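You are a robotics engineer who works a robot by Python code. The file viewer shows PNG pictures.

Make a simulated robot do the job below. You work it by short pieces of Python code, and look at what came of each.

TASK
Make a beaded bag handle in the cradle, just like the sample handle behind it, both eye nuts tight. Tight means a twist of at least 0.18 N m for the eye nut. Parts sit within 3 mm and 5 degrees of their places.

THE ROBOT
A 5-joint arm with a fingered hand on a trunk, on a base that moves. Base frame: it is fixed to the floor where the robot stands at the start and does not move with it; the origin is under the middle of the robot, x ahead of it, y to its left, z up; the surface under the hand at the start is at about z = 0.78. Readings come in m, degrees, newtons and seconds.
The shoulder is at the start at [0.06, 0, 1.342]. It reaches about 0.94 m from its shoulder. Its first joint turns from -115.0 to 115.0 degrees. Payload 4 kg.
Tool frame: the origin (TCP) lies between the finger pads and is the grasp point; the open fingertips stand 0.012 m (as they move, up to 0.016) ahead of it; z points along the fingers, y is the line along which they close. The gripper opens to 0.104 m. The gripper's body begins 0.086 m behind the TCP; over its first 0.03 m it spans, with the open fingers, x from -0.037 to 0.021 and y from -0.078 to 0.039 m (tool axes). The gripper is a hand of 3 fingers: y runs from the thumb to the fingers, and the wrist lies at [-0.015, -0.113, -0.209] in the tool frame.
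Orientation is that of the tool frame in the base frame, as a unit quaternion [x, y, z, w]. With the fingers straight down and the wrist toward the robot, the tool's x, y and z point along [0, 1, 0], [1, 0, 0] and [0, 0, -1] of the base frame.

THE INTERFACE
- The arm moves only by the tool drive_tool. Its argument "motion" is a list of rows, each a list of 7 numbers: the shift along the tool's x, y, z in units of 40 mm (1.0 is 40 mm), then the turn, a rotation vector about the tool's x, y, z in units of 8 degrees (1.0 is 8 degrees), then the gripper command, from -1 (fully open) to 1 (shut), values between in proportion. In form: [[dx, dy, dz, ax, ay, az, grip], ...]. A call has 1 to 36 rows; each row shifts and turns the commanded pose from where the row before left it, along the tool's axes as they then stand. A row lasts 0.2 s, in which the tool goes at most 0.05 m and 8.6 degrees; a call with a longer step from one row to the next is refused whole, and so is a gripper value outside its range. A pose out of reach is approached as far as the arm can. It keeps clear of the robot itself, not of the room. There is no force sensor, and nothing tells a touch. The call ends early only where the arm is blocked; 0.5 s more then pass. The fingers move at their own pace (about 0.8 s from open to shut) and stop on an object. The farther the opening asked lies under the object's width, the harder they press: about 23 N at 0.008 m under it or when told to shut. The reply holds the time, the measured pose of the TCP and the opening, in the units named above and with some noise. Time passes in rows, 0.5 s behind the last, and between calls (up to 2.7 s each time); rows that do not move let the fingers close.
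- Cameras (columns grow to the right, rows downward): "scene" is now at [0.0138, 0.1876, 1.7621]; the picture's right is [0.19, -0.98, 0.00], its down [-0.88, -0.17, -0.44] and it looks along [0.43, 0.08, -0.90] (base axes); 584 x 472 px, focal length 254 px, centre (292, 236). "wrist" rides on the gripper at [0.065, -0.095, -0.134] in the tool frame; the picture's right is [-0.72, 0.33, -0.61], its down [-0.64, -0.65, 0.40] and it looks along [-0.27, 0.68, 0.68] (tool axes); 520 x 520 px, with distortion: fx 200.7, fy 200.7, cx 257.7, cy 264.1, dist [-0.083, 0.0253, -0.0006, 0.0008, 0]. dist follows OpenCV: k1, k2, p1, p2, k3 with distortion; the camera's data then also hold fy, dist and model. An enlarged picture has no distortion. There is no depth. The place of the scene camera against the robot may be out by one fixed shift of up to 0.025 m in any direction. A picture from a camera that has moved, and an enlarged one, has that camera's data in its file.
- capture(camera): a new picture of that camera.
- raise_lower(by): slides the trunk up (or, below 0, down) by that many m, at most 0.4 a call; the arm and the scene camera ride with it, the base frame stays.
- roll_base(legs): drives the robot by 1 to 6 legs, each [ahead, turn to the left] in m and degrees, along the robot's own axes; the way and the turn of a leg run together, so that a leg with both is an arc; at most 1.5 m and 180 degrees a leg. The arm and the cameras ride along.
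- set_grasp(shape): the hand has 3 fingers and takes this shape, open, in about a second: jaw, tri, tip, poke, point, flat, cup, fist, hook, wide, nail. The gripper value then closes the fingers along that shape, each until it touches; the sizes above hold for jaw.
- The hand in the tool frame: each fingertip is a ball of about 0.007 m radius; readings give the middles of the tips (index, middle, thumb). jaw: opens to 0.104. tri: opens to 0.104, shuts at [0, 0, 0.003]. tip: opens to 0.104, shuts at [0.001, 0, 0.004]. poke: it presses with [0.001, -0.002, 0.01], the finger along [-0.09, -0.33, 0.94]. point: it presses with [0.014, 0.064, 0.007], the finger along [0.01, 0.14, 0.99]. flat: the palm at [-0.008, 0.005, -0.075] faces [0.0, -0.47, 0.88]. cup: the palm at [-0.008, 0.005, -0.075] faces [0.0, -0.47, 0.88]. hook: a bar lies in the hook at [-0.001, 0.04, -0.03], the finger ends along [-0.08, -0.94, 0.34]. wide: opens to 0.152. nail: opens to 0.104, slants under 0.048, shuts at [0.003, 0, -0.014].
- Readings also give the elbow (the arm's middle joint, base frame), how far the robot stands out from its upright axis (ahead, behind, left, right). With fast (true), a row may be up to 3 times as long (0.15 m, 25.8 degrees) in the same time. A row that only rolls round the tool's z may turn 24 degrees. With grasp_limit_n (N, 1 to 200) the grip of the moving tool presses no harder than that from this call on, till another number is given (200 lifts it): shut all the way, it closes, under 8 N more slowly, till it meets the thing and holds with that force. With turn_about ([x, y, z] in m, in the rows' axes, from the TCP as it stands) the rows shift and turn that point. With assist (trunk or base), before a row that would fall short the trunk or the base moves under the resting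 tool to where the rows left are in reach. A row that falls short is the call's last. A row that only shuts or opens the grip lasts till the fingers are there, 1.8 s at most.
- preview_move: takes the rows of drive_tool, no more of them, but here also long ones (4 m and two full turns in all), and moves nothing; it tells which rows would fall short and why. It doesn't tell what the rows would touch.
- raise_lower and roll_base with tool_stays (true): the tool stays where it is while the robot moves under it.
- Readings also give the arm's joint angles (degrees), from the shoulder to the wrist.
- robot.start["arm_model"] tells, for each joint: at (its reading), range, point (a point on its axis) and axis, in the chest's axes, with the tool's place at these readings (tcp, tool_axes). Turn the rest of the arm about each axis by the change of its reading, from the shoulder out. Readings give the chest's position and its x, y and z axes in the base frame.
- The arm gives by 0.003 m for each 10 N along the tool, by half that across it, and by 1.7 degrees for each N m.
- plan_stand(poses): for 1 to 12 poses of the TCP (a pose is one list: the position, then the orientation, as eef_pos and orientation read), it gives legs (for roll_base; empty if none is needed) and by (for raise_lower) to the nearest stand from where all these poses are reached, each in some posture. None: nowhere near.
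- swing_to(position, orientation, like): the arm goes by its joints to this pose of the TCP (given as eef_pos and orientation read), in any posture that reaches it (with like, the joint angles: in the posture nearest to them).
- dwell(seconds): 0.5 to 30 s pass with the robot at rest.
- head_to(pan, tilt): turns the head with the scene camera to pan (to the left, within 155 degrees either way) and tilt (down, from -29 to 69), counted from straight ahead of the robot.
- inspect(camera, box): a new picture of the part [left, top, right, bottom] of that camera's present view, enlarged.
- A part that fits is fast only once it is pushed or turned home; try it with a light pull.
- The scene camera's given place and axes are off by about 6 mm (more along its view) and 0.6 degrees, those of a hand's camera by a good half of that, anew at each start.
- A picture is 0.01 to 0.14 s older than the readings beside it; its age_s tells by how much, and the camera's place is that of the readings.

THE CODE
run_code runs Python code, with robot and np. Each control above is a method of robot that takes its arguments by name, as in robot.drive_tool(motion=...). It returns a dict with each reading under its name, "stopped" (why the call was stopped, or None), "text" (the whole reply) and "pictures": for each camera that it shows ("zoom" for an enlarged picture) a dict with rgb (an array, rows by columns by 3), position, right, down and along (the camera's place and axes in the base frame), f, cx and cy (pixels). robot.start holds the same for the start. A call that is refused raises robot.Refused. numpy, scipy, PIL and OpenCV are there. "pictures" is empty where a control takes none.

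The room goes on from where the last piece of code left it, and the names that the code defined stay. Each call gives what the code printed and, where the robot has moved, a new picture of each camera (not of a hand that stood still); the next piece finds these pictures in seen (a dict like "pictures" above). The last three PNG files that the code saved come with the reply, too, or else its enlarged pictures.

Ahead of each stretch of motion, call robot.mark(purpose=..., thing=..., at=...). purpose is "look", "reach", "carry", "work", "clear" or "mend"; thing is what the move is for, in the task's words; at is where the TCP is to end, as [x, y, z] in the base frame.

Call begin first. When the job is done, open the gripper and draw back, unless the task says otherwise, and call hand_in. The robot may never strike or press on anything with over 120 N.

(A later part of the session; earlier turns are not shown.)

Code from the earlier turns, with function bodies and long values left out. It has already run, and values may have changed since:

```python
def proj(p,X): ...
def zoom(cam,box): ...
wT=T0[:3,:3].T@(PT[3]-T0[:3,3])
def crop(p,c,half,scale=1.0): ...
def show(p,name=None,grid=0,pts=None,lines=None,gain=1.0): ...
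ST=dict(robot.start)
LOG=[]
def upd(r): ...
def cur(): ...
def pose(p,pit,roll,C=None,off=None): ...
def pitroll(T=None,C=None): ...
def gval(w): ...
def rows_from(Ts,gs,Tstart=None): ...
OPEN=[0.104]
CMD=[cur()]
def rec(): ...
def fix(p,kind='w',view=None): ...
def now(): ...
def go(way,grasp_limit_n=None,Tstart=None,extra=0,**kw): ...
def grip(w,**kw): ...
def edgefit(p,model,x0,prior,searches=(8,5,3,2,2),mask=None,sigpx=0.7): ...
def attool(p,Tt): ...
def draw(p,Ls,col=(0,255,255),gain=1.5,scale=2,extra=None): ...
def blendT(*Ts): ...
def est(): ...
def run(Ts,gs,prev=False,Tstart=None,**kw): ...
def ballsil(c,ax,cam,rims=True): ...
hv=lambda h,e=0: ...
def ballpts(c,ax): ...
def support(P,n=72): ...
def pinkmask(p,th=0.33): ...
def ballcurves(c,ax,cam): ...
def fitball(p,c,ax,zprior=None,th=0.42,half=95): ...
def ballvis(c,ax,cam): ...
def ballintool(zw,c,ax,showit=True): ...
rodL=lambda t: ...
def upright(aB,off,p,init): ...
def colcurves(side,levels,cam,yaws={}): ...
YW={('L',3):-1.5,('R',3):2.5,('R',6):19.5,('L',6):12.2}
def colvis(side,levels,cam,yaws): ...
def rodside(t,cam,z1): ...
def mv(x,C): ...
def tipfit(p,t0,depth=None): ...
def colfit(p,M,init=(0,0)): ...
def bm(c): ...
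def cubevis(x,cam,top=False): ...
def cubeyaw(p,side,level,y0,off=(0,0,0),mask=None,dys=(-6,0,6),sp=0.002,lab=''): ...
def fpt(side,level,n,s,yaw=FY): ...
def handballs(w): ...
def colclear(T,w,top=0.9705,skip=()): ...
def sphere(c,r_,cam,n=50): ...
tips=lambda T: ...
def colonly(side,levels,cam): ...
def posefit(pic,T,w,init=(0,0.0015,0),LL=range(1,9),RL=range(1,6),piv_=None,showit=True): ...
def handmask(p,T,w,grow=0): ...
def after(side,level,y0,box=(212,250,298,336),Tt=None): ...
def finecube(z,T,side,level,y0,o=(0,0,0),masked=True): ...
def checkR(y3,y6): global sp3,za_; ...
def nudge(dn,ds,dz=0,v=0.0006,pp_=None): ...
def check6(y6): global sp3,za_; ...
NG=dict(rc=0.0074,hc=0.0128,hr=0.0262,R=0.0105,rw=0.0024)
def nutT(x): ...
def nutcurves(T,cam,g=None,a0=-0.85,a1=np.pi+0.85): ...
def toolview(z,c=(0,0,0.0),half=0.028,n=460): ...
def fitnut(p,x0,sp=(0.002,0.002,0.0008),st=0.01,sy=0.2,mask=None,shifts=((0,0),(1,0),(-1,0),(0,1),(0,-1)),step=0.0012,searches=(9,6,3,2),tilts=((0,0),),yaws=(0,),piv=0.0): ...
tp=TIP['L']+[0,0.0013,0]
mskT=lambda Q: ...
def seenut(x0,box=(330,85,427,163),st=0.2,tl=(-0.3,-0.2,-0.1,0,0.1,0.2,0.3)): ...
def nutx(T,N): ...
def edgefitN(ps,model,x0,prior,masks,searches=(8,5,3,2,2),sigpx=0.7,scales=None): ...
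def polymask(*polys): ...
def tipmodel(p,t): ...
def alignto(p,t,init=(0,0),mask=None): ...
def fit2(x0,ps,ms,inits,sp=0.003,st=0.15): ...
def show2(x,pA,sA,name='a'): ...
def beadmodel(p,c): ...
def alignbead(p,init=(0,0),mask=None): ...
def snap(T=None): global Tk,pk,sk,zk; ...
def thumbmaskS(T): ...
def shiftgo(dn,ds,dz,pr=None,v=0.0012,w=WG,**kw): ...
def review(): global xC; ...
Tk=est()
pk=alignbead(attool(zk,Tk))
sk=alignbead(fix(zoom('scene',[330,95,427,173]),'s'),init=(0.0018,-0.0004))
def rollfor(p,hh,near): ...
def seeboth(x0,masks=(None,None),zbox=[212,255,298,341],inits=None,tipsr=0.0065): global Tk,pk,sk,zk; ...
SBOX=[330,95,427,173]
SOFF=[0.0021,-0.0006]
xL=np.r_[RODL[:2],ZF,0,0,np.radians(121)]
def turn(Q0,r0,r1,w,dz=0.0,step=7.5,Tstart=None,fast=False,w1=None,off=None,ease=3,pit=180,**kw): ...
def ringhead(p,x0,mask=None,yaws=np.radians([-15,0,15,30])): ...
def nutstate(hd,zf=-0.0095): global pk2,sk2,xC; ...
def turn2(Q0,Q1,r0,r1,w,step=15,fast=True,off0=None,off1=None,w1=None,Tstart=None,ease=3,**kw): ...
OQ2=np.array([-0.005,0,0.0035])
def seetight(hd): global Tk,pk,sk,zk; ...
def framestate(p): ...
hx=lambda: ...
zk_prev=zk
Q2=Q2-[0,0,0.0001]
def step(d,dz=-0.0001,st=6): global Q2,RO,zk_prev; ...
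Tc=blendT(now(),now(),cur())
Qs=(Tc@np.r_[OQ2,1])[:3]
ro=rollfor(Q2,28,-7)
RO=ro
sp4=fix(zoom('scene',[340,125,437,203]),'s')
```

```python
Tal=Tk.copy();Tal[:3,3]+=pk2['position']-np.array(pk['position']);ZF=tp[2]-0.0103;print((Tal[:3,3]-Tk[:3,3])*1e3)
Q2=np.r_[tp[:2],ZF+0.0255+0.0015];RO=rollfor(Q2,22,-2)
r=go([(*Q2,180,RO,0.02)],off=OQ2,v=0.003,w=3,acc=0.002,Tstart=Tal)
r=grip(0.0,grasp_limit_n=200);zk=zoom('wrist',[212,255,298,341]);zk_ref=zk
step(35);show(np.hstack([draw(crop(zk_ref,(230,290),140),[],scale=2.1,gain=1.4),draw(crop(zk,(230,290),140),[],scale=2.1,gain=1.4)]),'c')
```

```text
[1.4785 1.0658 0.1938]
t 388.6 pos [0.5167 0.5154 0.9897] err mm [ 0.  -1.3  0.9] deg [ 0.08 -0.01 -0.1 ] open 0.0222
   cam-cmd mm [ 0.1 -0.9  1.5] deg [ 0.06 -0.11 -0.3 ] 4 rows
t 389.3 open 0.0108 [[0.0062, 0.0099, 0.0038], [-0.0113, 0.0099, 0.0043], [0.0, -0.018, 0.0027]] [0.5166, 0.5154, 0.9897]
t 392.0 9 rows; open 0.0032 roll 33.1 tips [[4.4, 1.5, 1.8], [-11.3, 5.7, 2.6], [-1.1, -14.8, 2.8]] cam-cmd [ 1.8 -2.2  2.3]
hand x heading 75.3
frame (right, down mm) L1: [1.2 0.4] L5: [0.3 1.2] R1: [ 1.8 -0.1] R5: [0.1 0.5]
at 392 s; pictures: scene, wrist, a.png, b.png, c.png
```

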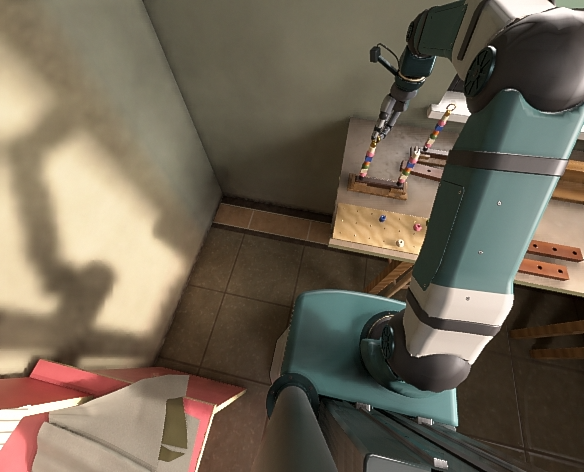

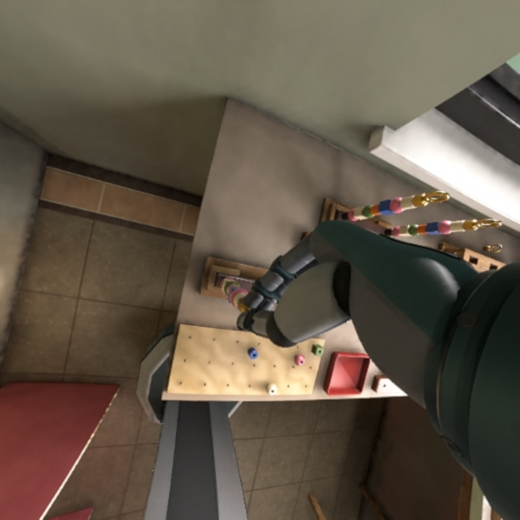

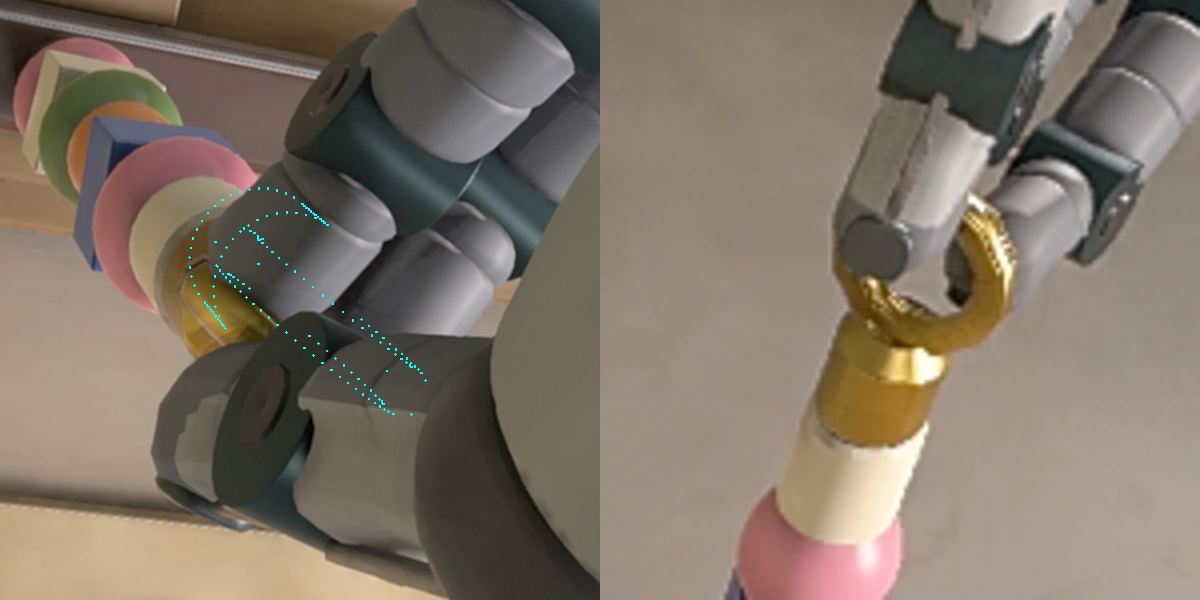

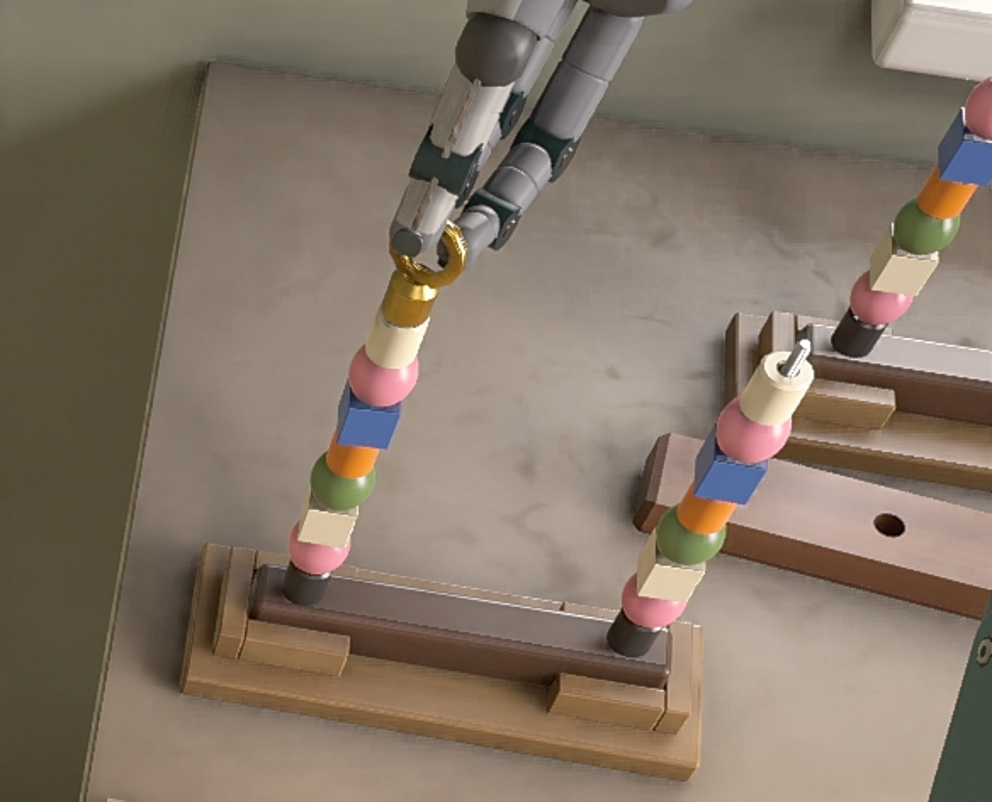

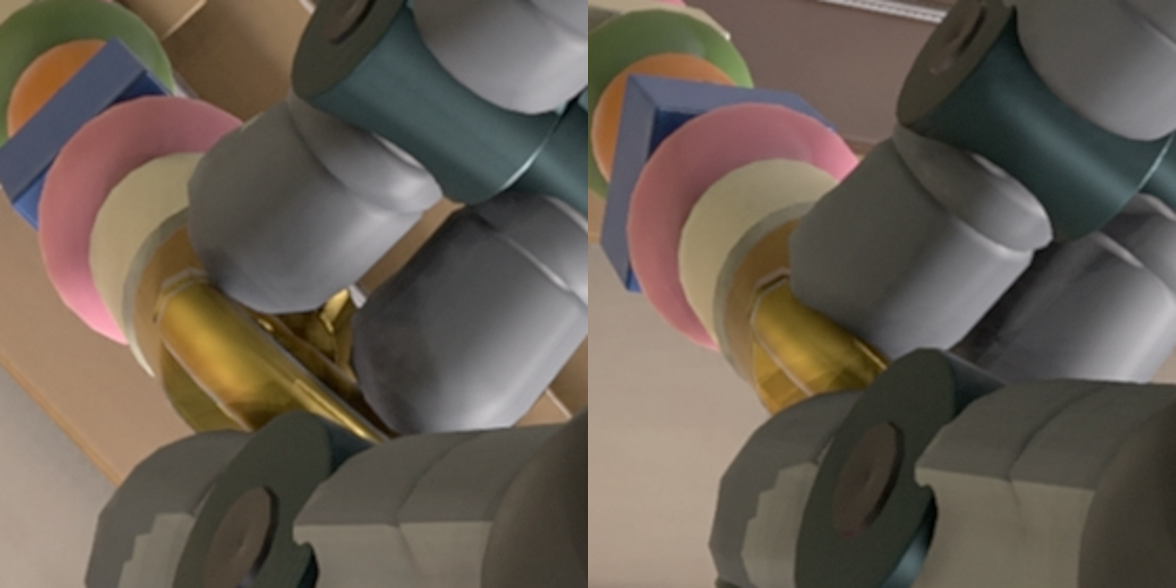

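```python
def cmpz(): show(np.hstack([draw(crop(zk_prev,(230,290),140),[],scale=2.1,gain=1.4),draw(crop(zk,(230,290),140),[],scale=2.1,gain=1.4)]),'c')
step(35);cmpz()
```

```text
t 394.2 9 rows; open 0.0008 roll 68.5 tips [[5.7, 0.2, 2.2], [-11.5, 0.2, 1.2], [-1.8, -4.7, -0.3]] cam-cmd [ 1.2 -1.4  1. ]
hand x heading 39.3
frame (right, down mm) L1: [ 3.  -1.2] L5: [3.5 2. ] R1: [2.9 0.5] R5: [3.4 2.5]
at 394 s; pictures: scene, wrist, a.png, b.png, c.png
```

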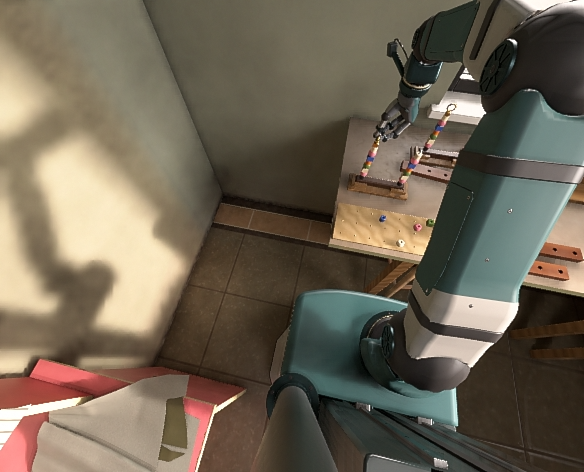

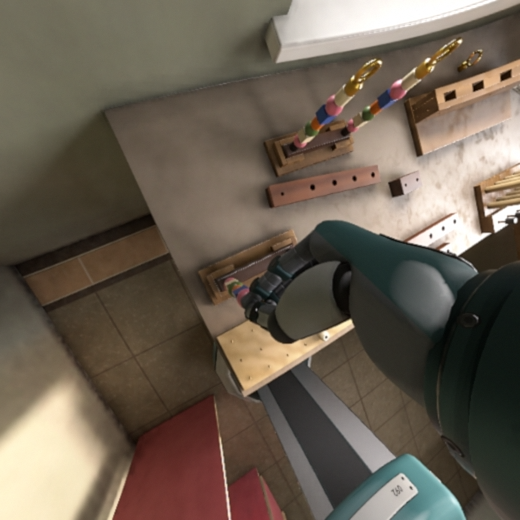

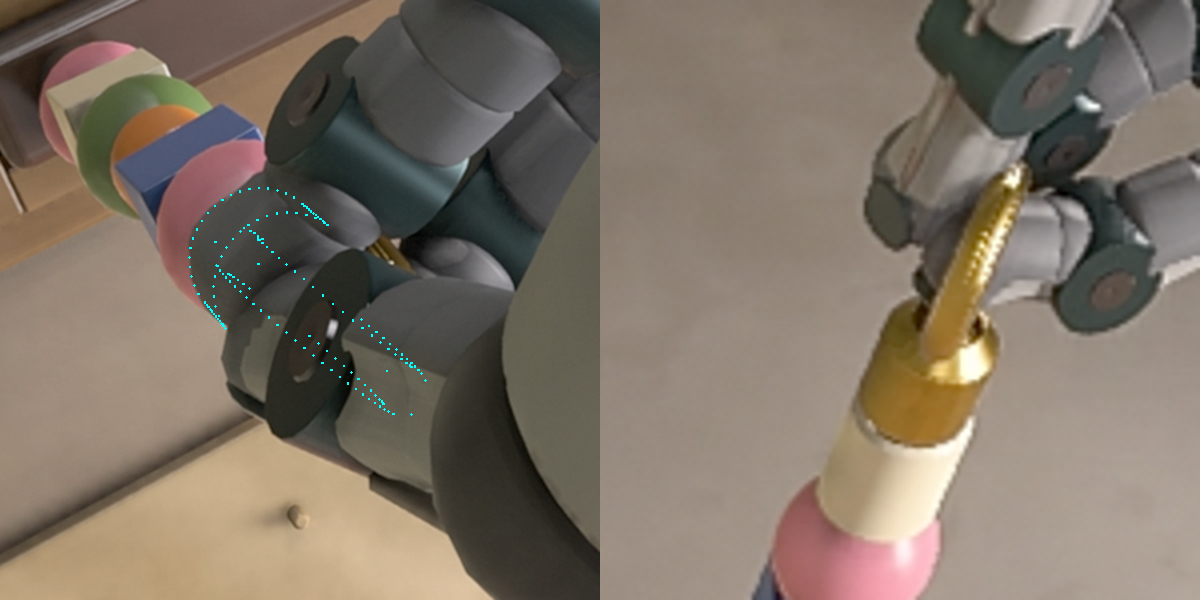

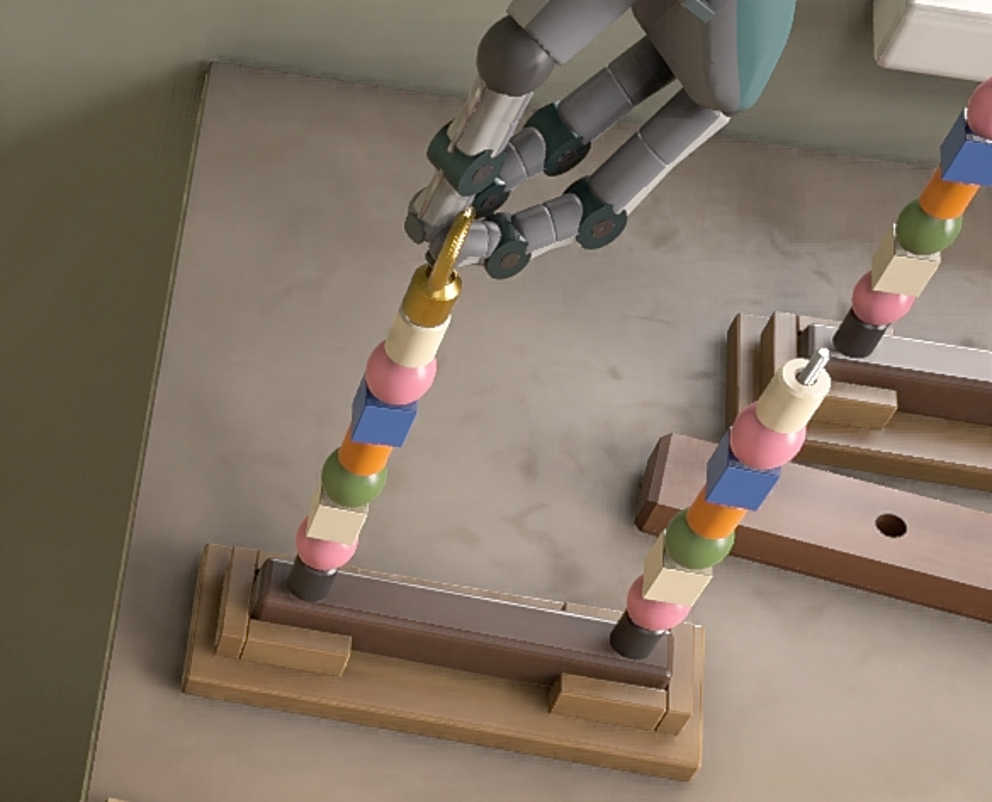

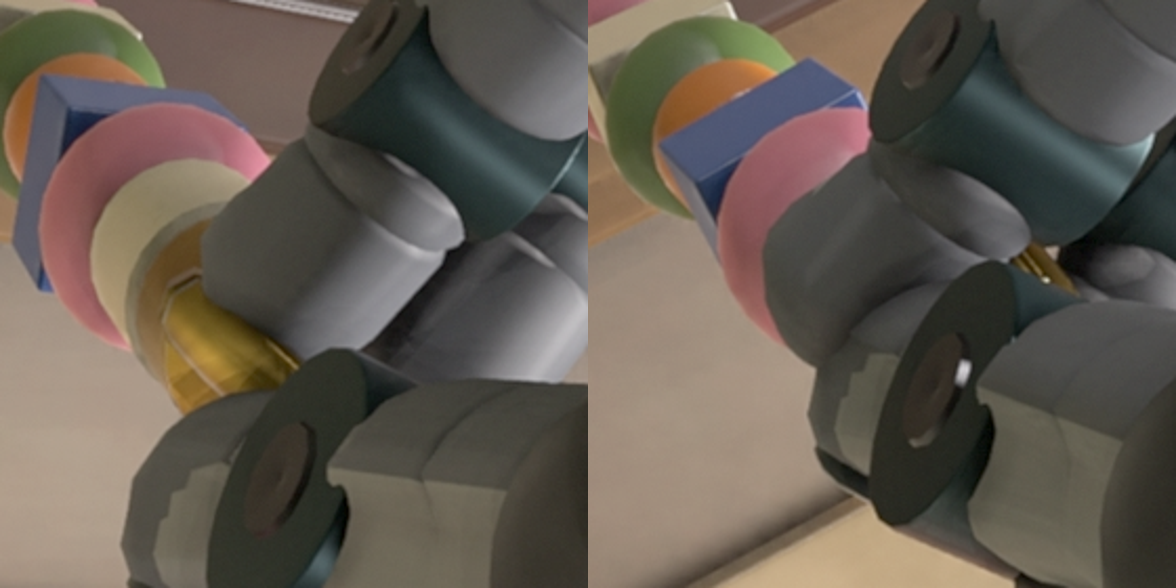

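```python
robot.mark(purpose='mend',thing='first eye nut: draw the finger out of its eye',at=(CMD[0][:3,3]+[0,0,0.005]).round(4).tolist())
Tc=CMD[0].copy();Ts_=[];ws=(0.007,0.011,0.016,0.021,0.027,0.034,0.04)
for dz in(0.0005,0.002,0.0035,0.0045,0.005,0.005,0.005): T=Tc.copy();T[2,3]+=dz;Ts_.append(T)
r=run(Ts_,[gval(w) for w in ws],Tstart=Tc);rec();print(r['fingertips'])
xL[:3]=np.r_[tp[:2],tp[2]-0.0105];xL[5]=np.radians(10);seeboth(xL);nutstate(10,-0.0105)
sp4=fix(zoom('scene',[340,125,437,203]),'s');framestate(sp4);ims=[cubeyaw(sp4,*k,14,sp=0.002)[1] for k in YW];show(draw(sp4,[],scale=1.7),'c')
```

```text
t 396.5 pos [0.5209 0.5123 0.9926] err mm [-1.  -0.5 -1. ] deg [ 0.   -0.11 -0.28] open 0.04
[[0.0067, 0.0273, 0.0038], [-0.0119, 0.0276, 0.004], [-0.0005, -0.0279, 0.0028]]
bead shows off [-0.96  1.08] 0.49
bead shows off [0.08 1.2 ] 0.78
fit [0.44 0.79] foot - tip n,s,z [-0.01 -0.05 -9.87] axis n,s deg [0.3 0.3] heading 3.4
frame (right, down mm) L1: [1.3 0.1] L5: [0.5 0.7] R1: [1.3 0.6] R5: [0.3 0.6]
 L 3 fit 0.81 off [-0.  -0.4  0.4] yaw 13.9
 R 3 fit 0.98 off [-0.3 -0.4 -0.1] yaw 15.1
 R 6 fit 0.88 off [-0.  -0.4 -0.5] yaw 12.9
 L 6 fit 0.96 off [-0.  -0.6 -0.9] yaw 16.6
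at 397 s; pictures: scene, wrist, a.png, b.png, c.png
```

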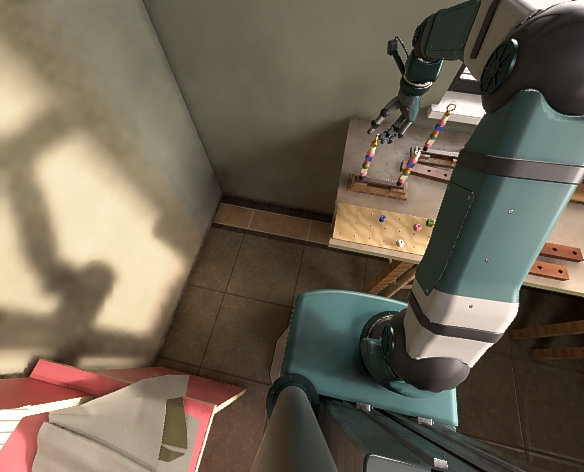

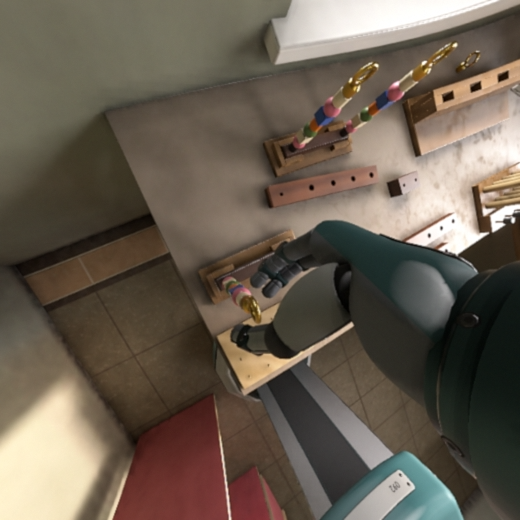

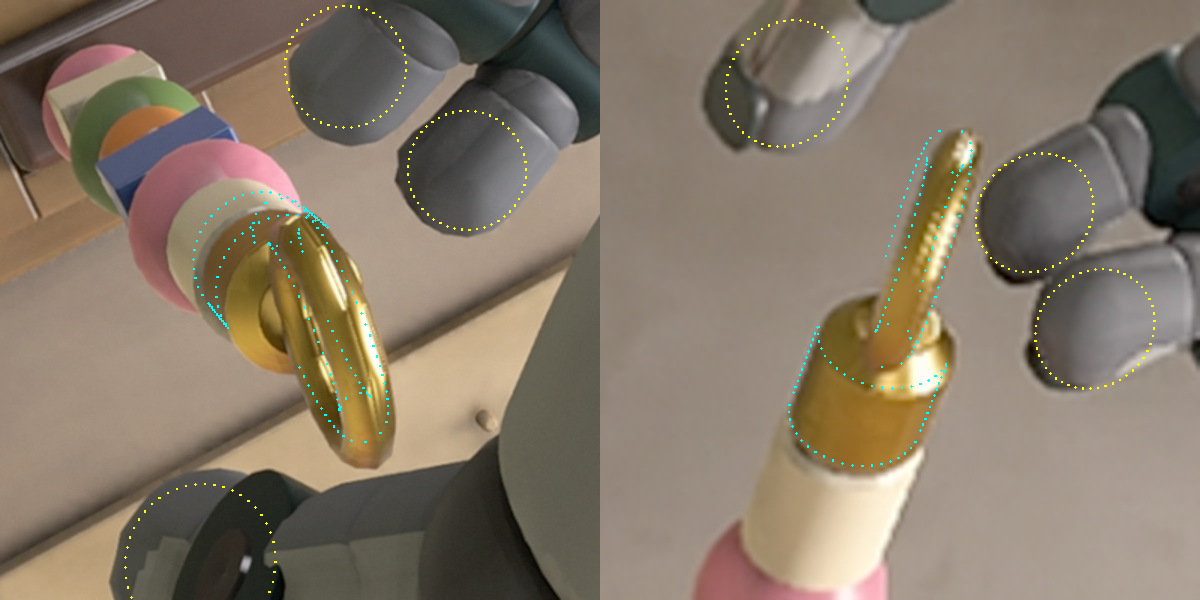

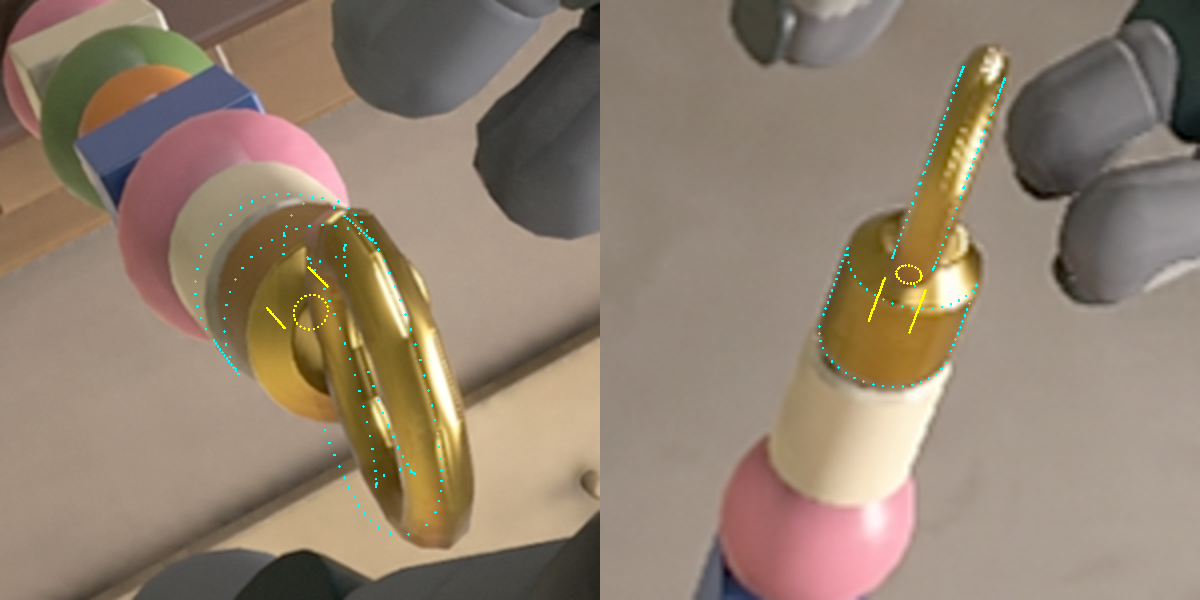

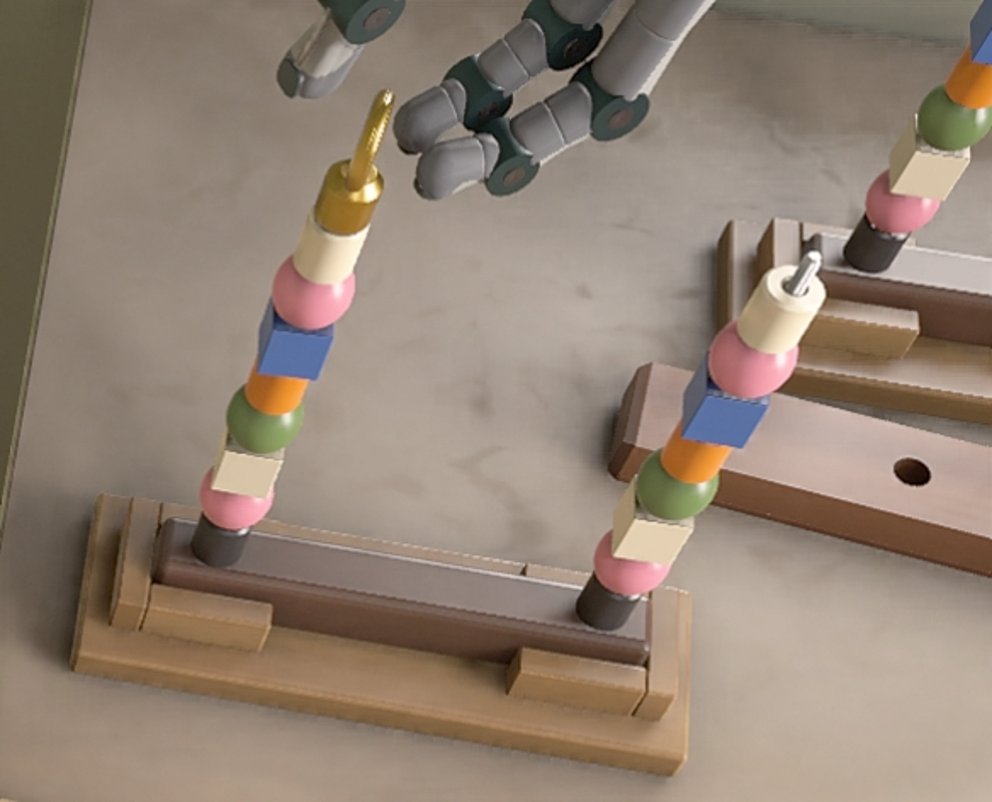

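```python
import inspect
print(ST['eef_pos'],ST['joint angles'],ST['fingertips'],ST['opening'])
Tk=now();print(Tk[:3,3],pitroll(Tk),'CMD',CMD[0][:3,3],pitroll(CMD[0]))
print('tp',tp,'Q2',Q2,'OQ2',OQ2,'ZF',ZF,'SBOX',SBOX,'SOFF',SOFF)
print('tool point at OQ2',(Tk@np.r_[OQ2,1])[:3]); print('roll axis pt',wT)
x0=np.r_[tp+[0,0,-0.0105],0,0,np.radians(5)]
seeboth(x0)
show(robot.capture(camera='wrist')['pictures']['wrist']['rgb'],'b')
show(robot.capture(camera='scene')['pictures']['scene']['rgb'],'c')
```

```text
[0.5209, 0.5123, 0.9926] [-3.3, 30.7, 0.0, 87.1, 0.0, 62.0, 68.6] [[0.0067, 0.0273, 0.0038], [-0.0119, 0.0276, 0.004], [-0.0005, -0.0279, 0.0028]] 0.04
[0.5229 0.5113 0.9936] [179.8115  68.4038] CMD [0.5219 0.5128 0.9936] [179.9914  68.3386]
tp [0.5167 0.5112 0.9693] Q2 [0.5167 0.5112 0.9858] OQ2 [-0.005   0.      0.0035] ZF 0.9589926119405515 SBOX [330, 95, 427, 173] SOFF [0.0021, -0.0006]
tool point at OQ2 [0.5177 0.5098 0.9908]
roll axis pt [-0.0151 -0.1135 -0.2093]
at 397 s; pictures: a.png, b.png, c.png
```

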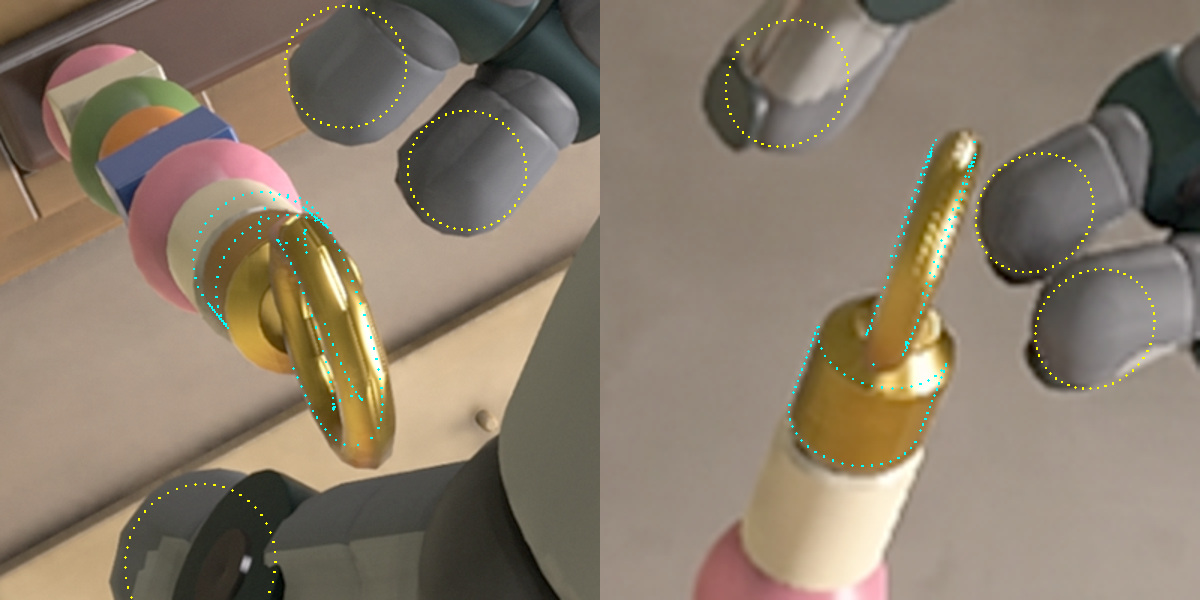

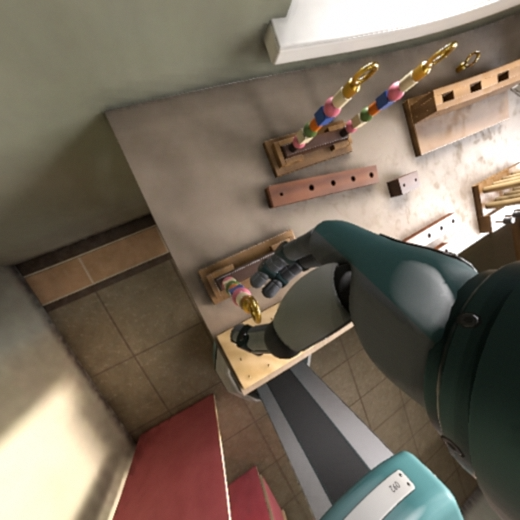

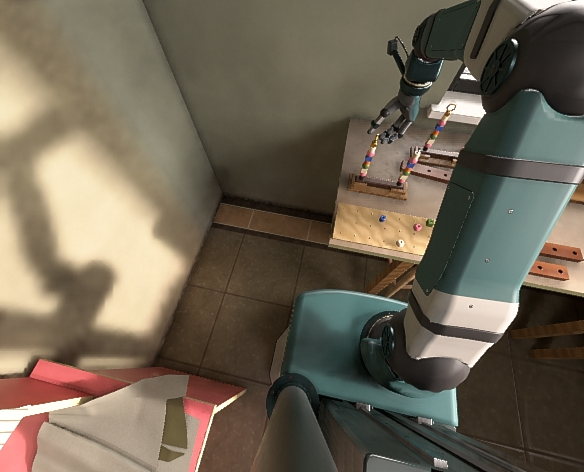

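```python
print(Tk[:3,:3].round(3))
for l in LOG[-30:]:
    if 'fingertips' in l: print(l.get('t'),l.get('opening'),l['joint angles'][-1],l['eef_pos'],(np.array(l['fingertips'])*1e3).round(1).tolist())
xC=nutstate(5,-0.0105)
```

```text
[[ 0.775  0.506 -0.378]
 [ 0.632 -0.619  0.466]
 [ 0.001 -0.601 -0.8  ]]
330.2 0.0 -3.6 [0.515, 0.5102, 0.997] [[2.4, 6.2, 5.5], [-8.8, -4.3, -51.3], [-0.4, -5.5, 3.2]]
331.3 0.0 -3.6 [0.5147, 0.5112, 0.9961] [[2.4, 6.2, 5.5], [-8.8, -4.3, -51.3], [-0.4, -5.5, 3.2]]
332.5 0.0 -3.5 [0.5143, 0.5105, 0.9914] [[2.4, 6.2, 5.5], [-8.8, -4.3, -51.3], [-0.4, -5.5, 3.2]]
334.9 0.0211 -3.5 [0.5144, 0.5106, 0.9917] [[0.2, 19.2, 3.6], [-9.9, -3.8, -47.3], [0.0, -18.7, 3.2]]
336.8 0.0399 -6.2 [0.5168, 0.5108, 1.0314] [[0.1, 26.5, 3.5], [-9.9, -3.8, -47.3], [0.1, -28.0, 3.0]]
337.7 0.0939 -6.2 [0.5168, 0.5108, 1.0314] [[6.2, 53.9, 4.0], [-11.4, 52.5, 5.8], [0.3, -59.1, 1.9]]
340.4 0.0311 -10.0 [0.5173, 0.5117, 0.993] [[6.3, 21.0, 2.6], [-11.2, 21.4, 4.0], [-0.3, -22.0, 3.2]]
341.9 0.0112 -10.0 [0.5172, 0.512, 0.9931] [[6.2, 8.8, 3.1], [-10.8, 11.7, 3.2], [-0.6, -10.9, 1.0]]
347.8 0.0099 171.2 [0.5142, 0.5089, 0.994] [[6.2, 8.8, 3.1], [-11.0, 11.3, 3.7], [-0.2, -14.4, 3.0]]
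349.2 0.0344 171.1 [0.5146, 0.5088, 0.9935] [[5.9, 24.3, 4.3], [-10.9, 25.5, 3.7], [-0.5, -25.6, 2.6]]
353.0 0.0347 -35.5 [0.5161, 0.5137, 0.9938] [[5.9, 24.3, 4.3], [-10.9, 25.5, 3.7], [-0.5, -25.6, 2.6]]
354.3 0.0119 -35.3 [0.5162, 0.5135, 0.994] [[5.6, 10.0, 3.0], [-10.5, 11.6, 2.9], [0.5, -10.1, 2.2]]
360.8 0.0067 171.1 [0.5141, 0.5097, 0.9946] [[6.5, 10.9, 4.0], [-11.3, 12.2, 4.3], [-2.1, -14.6, 4.5]]
362.2 0.0415 171.1 [0.515, 0.5083, 0.9932] [[6.5, 28.8, 3.3], [-11.4, 28.4, 3.4], [-0.2, -30.5, 3.3]]
366.6 0.0415 -75.7 [0.5165, 0.5123, 0.9945] [[6.5, 28.8, 3.3], [-11.4, 28.4, 3.4], [-0.2, -30.5, 3.3]]
368.1 0.02 -73.0 [0.5098, 0.5115, 0.9884] [[5.8, 15.1, 3.6], [-10.6, 16.7, 3.9], [0.7, -16.4, 3.3]]
369.0 0.0102 -73.0 [0.5099, 0.5118, 0.9883] [[5.3, 13.0, 3.9], [-12.6, 11.9, 2.8], [-0.4, -10.6, 3.2]]
371.2 0.0085 -43.2 [0.5119, 0.5141, 0.989] [[4.8, 12.9, 4.1], [-10.3, 9.8, 2.0], [0.0, -10.6, 2.2]]
373.7 0.0086 1.9 [0.5155, 0.5154, 0.9893] [[4.8, 12.9, 4.1], [-10.3, 9.8, 2.0], [0.0, -10.6, 2.2]]
375.9 0.0086 46.6 [0.5184, 0.5149, 0.9883] [[4.8, 12.9, 4.1], [-10.3, 9.8, 2.0], [0.0, -10.6, 2.2]]
378.1 0.0083 91.9 [0.5194, 0.51, 0.9884] [[4.8, 12.9, 4.1], [-10.4, 9.1, 1.8], [-0.4, -10.1, 3.3]]
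380.1 0.0083 132.0 [0.5181, 0.5063, 0.9889] [[5.5, 12.2, 4.0], [-9.2, 9.0, 1.6], [-0.4, -10.1, 3.3]]
382.3 0.0083 171.5 [0.5135, 0.5048, 0.9883] [[5.5, 12.2, 4.0], [-9.2, 9.0, 1.6], [0.1, -10.2, 2.0]]
383.9 0.0414 171.4 [0.515, 0.5036, 0.9879] [[6.0, 28.3, 4.0], [-11.8, 28.3, 4.3], [-0.1, -29.3, 2.6]]
387.3 0.0382 -7.3 [0.5163, 0.518, 0.9884] [[6.4, 25.3, 3.7], [-11.7, 24.6, 3.9], [0.1, -26.6, 2.4]]
388.6 0.0222 -1.4 [0.5167, 0.5154, 0.9897] [[5.3, 16.0, 4.8], [-11.3, 18.4, 4.2], [0.0, -17.1, 1.9]]
389.3 0.0108 -1.5 [0.5166, 0.5154, 0.9897] [[6.2, 9.9, 3.8], [-11.3, 9.9, 4.3], [0.0, -18.0, 2.7]]
392.0 0.0032 33.1 [0.5193, 0.5133, 0.9904] [[4.4, 1.5, 1.8], [-11.3, 5.7, 2.6], [-1.1, -14.8, 2.8]]
394.2 0.0008 68.5 [0.5213, 0.5119, 0.9879] [[5.7, 0.2, 2.2], [-11.5, 0.2, 1.2], [-1.8, -4.7, -0.3]]
396.5 0.04 68.6 [0.5209, 0.5123, 0.9926] [[6.7, 27.3, 3.8], [-11.9, 27.6, 4.0], [-0.5, -27.9, 2.8]]
bead shows off [-0.93  1.11] 0.49
bead shows off [0.07 1.2 ] 0.78
fit [0.48 0.86] foot - tip n,s,z [  0.01  -0.02 -10.18] axis n,s deg [ 0. -0.] heading 4.4
at 397 s; pictures: b.png
```

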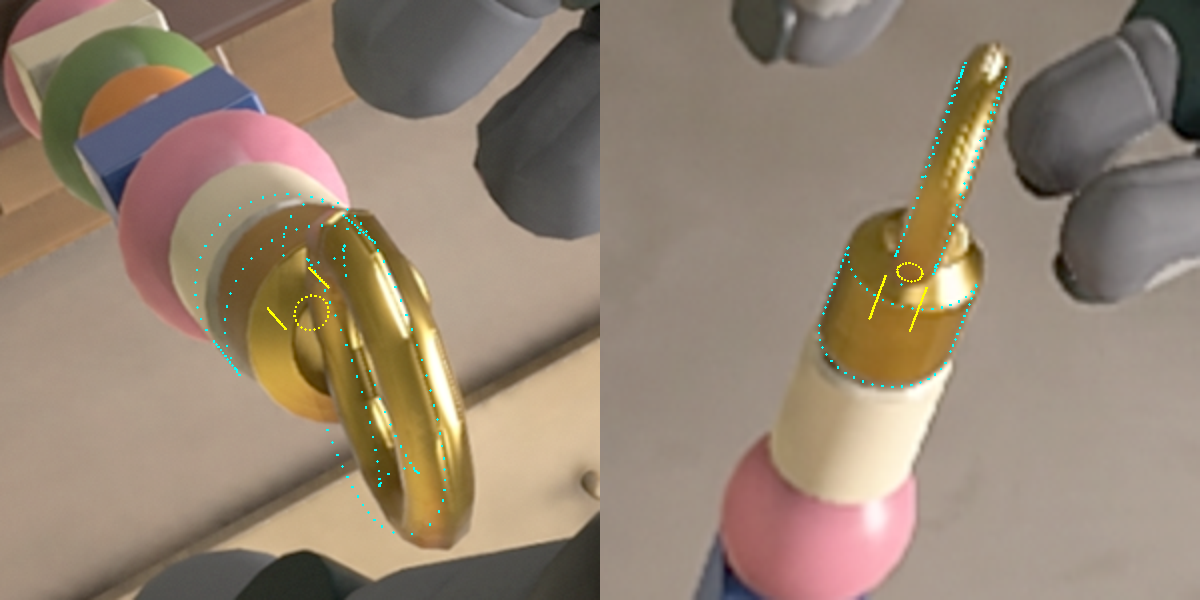

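```python
print(NG)
for nm,Tt in(('est',est()),('cmd',CMD[0]),('now',now())):
    p=attool(zk,Tt);r_,d_,a_=[np.array(p[k]) for k in('right','down','along')]
    x0=np.r_[tp+[0,0,-0.0105],0,0,np.radians(5)];best=None
    for a in(0,0.001,0.002):
      for b in(0,0.001):
        for c in(-0.1,0.1):
            f=lambda x:nutcurves(nutT(np.r_[x0[:3]+x[:3],0,0,x[3]]),p['position'])
            x,q_=edgefit(p,f,np.r_[r_*a+d_*b,x0[5]+c],lambda x:np.r_[x[:2]/0.004,x[2]/0.002,(x[3]-x0[5])/0.4],searches=(14,9,6,4,2))
            if best is None or q_>best[1]: best=(x,q_)
    x,q_=best;print(nm,(x[:3]*1e3).round(2),np.degrees(x[3]).round(1),q_, 'ring centre in tool',(np.linalg.inv(Tt)@np.r_[x0[:3]+x[:3]+[0,0,0.0255],1])[:3].round(4))
xx=np.r_[x0[:3]+x[:3],0,0,x[3]]
c=(nutT(xx)@[0,0,0.018,1])[:3];show(draw(crop(p,proj(p,c),200),nutcurves(nutT(xx),p['position']),scale=2,gain=1.4),'a')
```

```text
{'rc': 0.0077, 'hc': 0.012, 'hr': 0.0255, 'R': 0.0106, 'rw': 0.0024}
est [-1.56 -0.29  2.62] 4.0 0.5625 ring centre in tool [-0.0063  0.0015  0.0075]
cmd [-1.78  0.13  2.48] 4.1 0.575 ring centre in tool [-0.0063  0.0014  0.0074]
now [-0.69 -1.38  2.31] 3.8 0.59375 ring centre in tool [-0.0063  0.0016  0.0076]
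at 397 s; pictures: a.png
```

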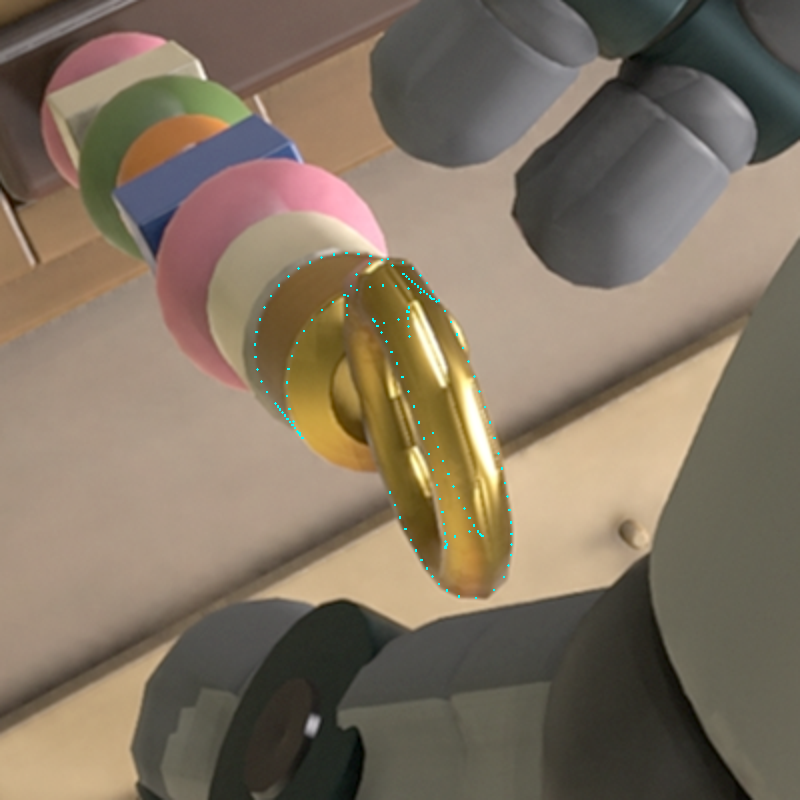

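```python
OQ2=np.array([-0.003,0.001,0.0035]);Q2=np.array([tp[0]-0.0006,tp[1]-0.0003,0.9846])
RO=rollfor(Q2,274+2,-72);print(RO)
Tn=now();Ts_=blendT(Tn,CMD[0]);Qa=(Ts_@np.r_[OQ2,1])[:3];r0=pitroll(Ts_)[1];print(Qa,r0)
robot.mark(purpose='work',thing='eye nut',at=[float(v) for v in pose(Q2,180,RO,off=OQ2)[0][:3,3]])
# one flowing stroke: wind back open, sink and narrow at the end
n=14;v=np.minimum(1,np.minimum((np.arange(n)+0.75)/3,(n-np.arange(n)-0.25)/4)*1.15);s=np.cumsum(v)/v.sum()
Ts=[];gs=[]
for i,a in enumerate(s):
    b=np.clip((i-6)/7,0,1);b=b*b*(3-2*b);Q=Qa+(Q2-Qa)*np.r_[a,a,b];T,q,ok=pose(Q,180,r0+(RO-r0)*a,off=OQ2);assert ok;Ts.append(T)
    gs.append(gval(0.042 if i<n-2 else (0.034 if i==n-2 else 0.025)))
rows=rows_from(Ts,gs,Ts_);print(robot.preview_move(motion=rows)['text'][:60])
r=upd(robot.drive_tool(motion=rows,fast=True));OPEN[0]=0.025;CMD[0]=Ts[-1];Tk=rec()
print(r['t'],r['eef_pos'],r['joint angles'],r['fingertips'],'cam-cmd',((Tk[:3,3]-Ts[-1][:3,3])*1e3).round(1),CMD[0][:3,3])
seeboth(np.r_[Q2[:2],0.9588,0,0,np.radians(4)])
```

```text
-257.84771716023334
[0.5192 0.5112 0.9902] 68.37125952471322
Traceback (most recent call last):
  File "code190", line 9, in <module>
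    b=np.clip((i-6)/7,0,1);b=b*b*(3-2*b);Q=Qa+(Q2-Qa)*np.r_[a,a,b];T,q,ok=pose(Q,180,r0+(RO-r0)*a,off=OQ2);assert ok;Ts.append(T)
                                                                                                                  ^^
AssertionError
at 397 s; pictures: none, as the robot has not moved
```

```python
RO=rollfor(Q2,95,-72);print(RO)
robot.mark(purpose='work',thing='eye nut',at=[float(v) for v in pose(Q2,180,RO,off=OQ2)[0][:3,3]])
def windback(Qa,Qb,r0,r1,Tstart,off,wopen=0.042,wend=0.025,stepdeg=15):
    n=int(np.ceil(abs(r1-r0)/stepdeg+3));v=np.minimum(1,np.minimum((np.arange(n)+0.75)/3,(n-np.arange(n)-0.25)/4)*1.15);s=np.cumsum(v)/v.sum()
    Ts=[];gs=[]
    for i,a in enumerate(s):
        b=np.clip((i-(n-8))/7,0,1);b=b*b*(3-2*b);Q=Qa+(Qb-Qa)*np.r_[a,a,b];T,q,ok=pose(Q,180,r0+(r1-r0)*a,off=off);assert ok;Ts.append(T)
        gs.append(gval(wopen if i<n-2 else ((wopen+wend)/2 if i==n-2 else wend)))
    rows=rows_from(Ts,gs,Tstart);tx=robot.preview_move(motion=rows)['text'];assert tx.startswith('every row is in reach'),tx
    r=upd(robot.drive_tool(motion=rows,fast=True));OPEN[0]=wend;CMD[0]=Ts[-1];Tk=rec()
    print(r['t'],r['eef_pos'],r['joint angles'],r['fingertips'],'cam-cmd',((Tk[:3,3]-Ts[-1][:3,3])*1e3).round(1),CMD[0][:3,3]);return r
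r=windback(Qa,Q2,r0,RO,Ts_,OQ2)
seeboth(np.r_[Q2[:2],0.9588,0,0,np.radians(4)])
```

```text
-70.00258056230783
399.6 [0.5118, 0.5111, 0.9887] [-10.7, 34.1, 0.0, 82.4, 0.0, 63.4, -69.7] [[0.0066, 0.0195, 0.0044], [-0.0107, 0.0201, 0.0033], [0.0003, -0.0199, 0.0025]] cam-cmd [-0.9  0.9 -0.4] [0.513 0.512 0.988]
at 400 s; pictures: scene, wrist, a.png
```

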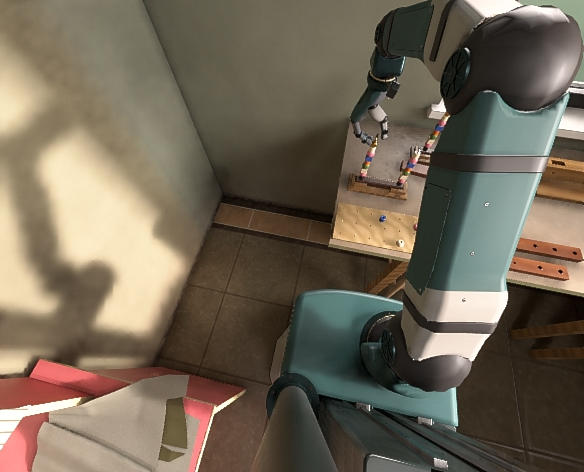

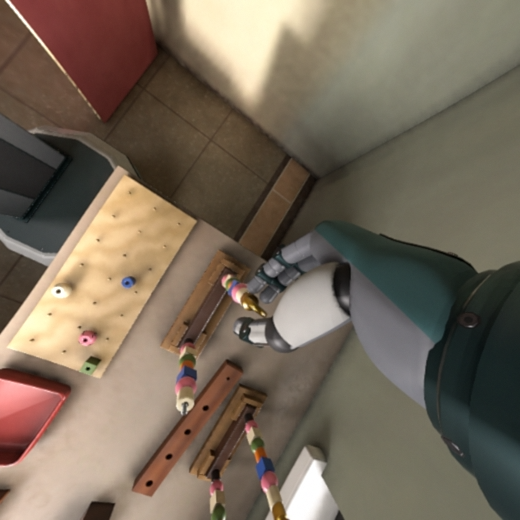

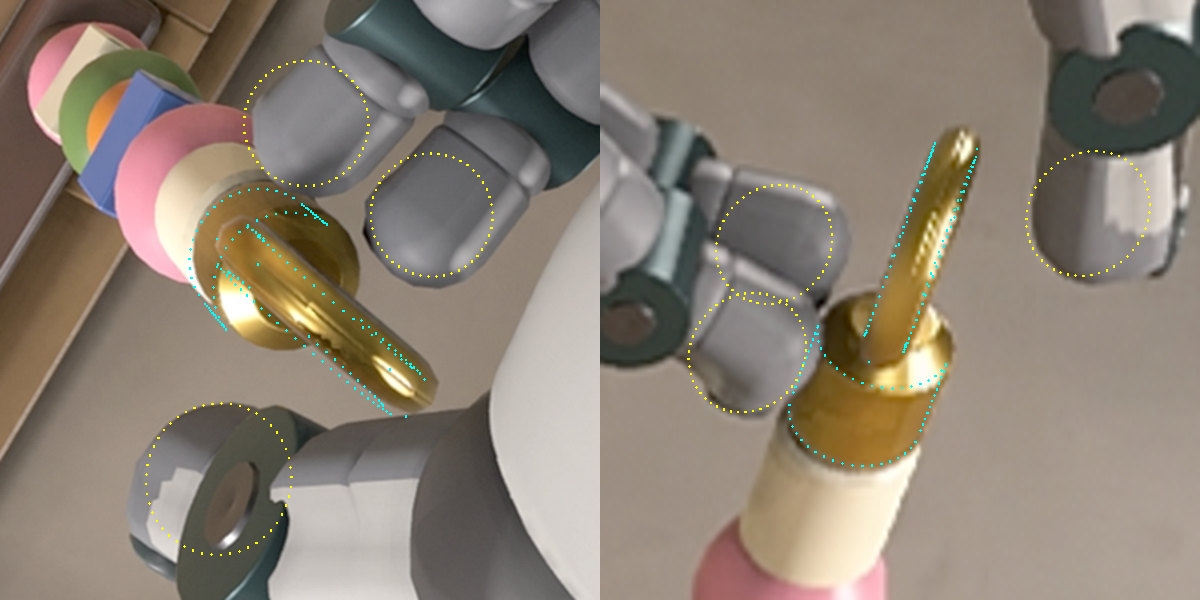

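```python
r=grip(0.0,grasp_limit_n=200);ZF=0.9588
seetight(hx());framestate(sk)
```

```text
t 401.9 open 0.0137 [[0.0064, 0.0137, 0.0044], [-0.011, 0.0169, 0.0028], [-0.0002, -0.0089, 0.0022]] [0.5116, 0.5113, 0.9888]
frame (right, down mm) L1: [1.6 0. ] L5: [0.4 0.6] R1: [1.9 0.1] R5: [0.4 0.4]
at 402 s; pictures: scene, wrist, a.png, b.png
```

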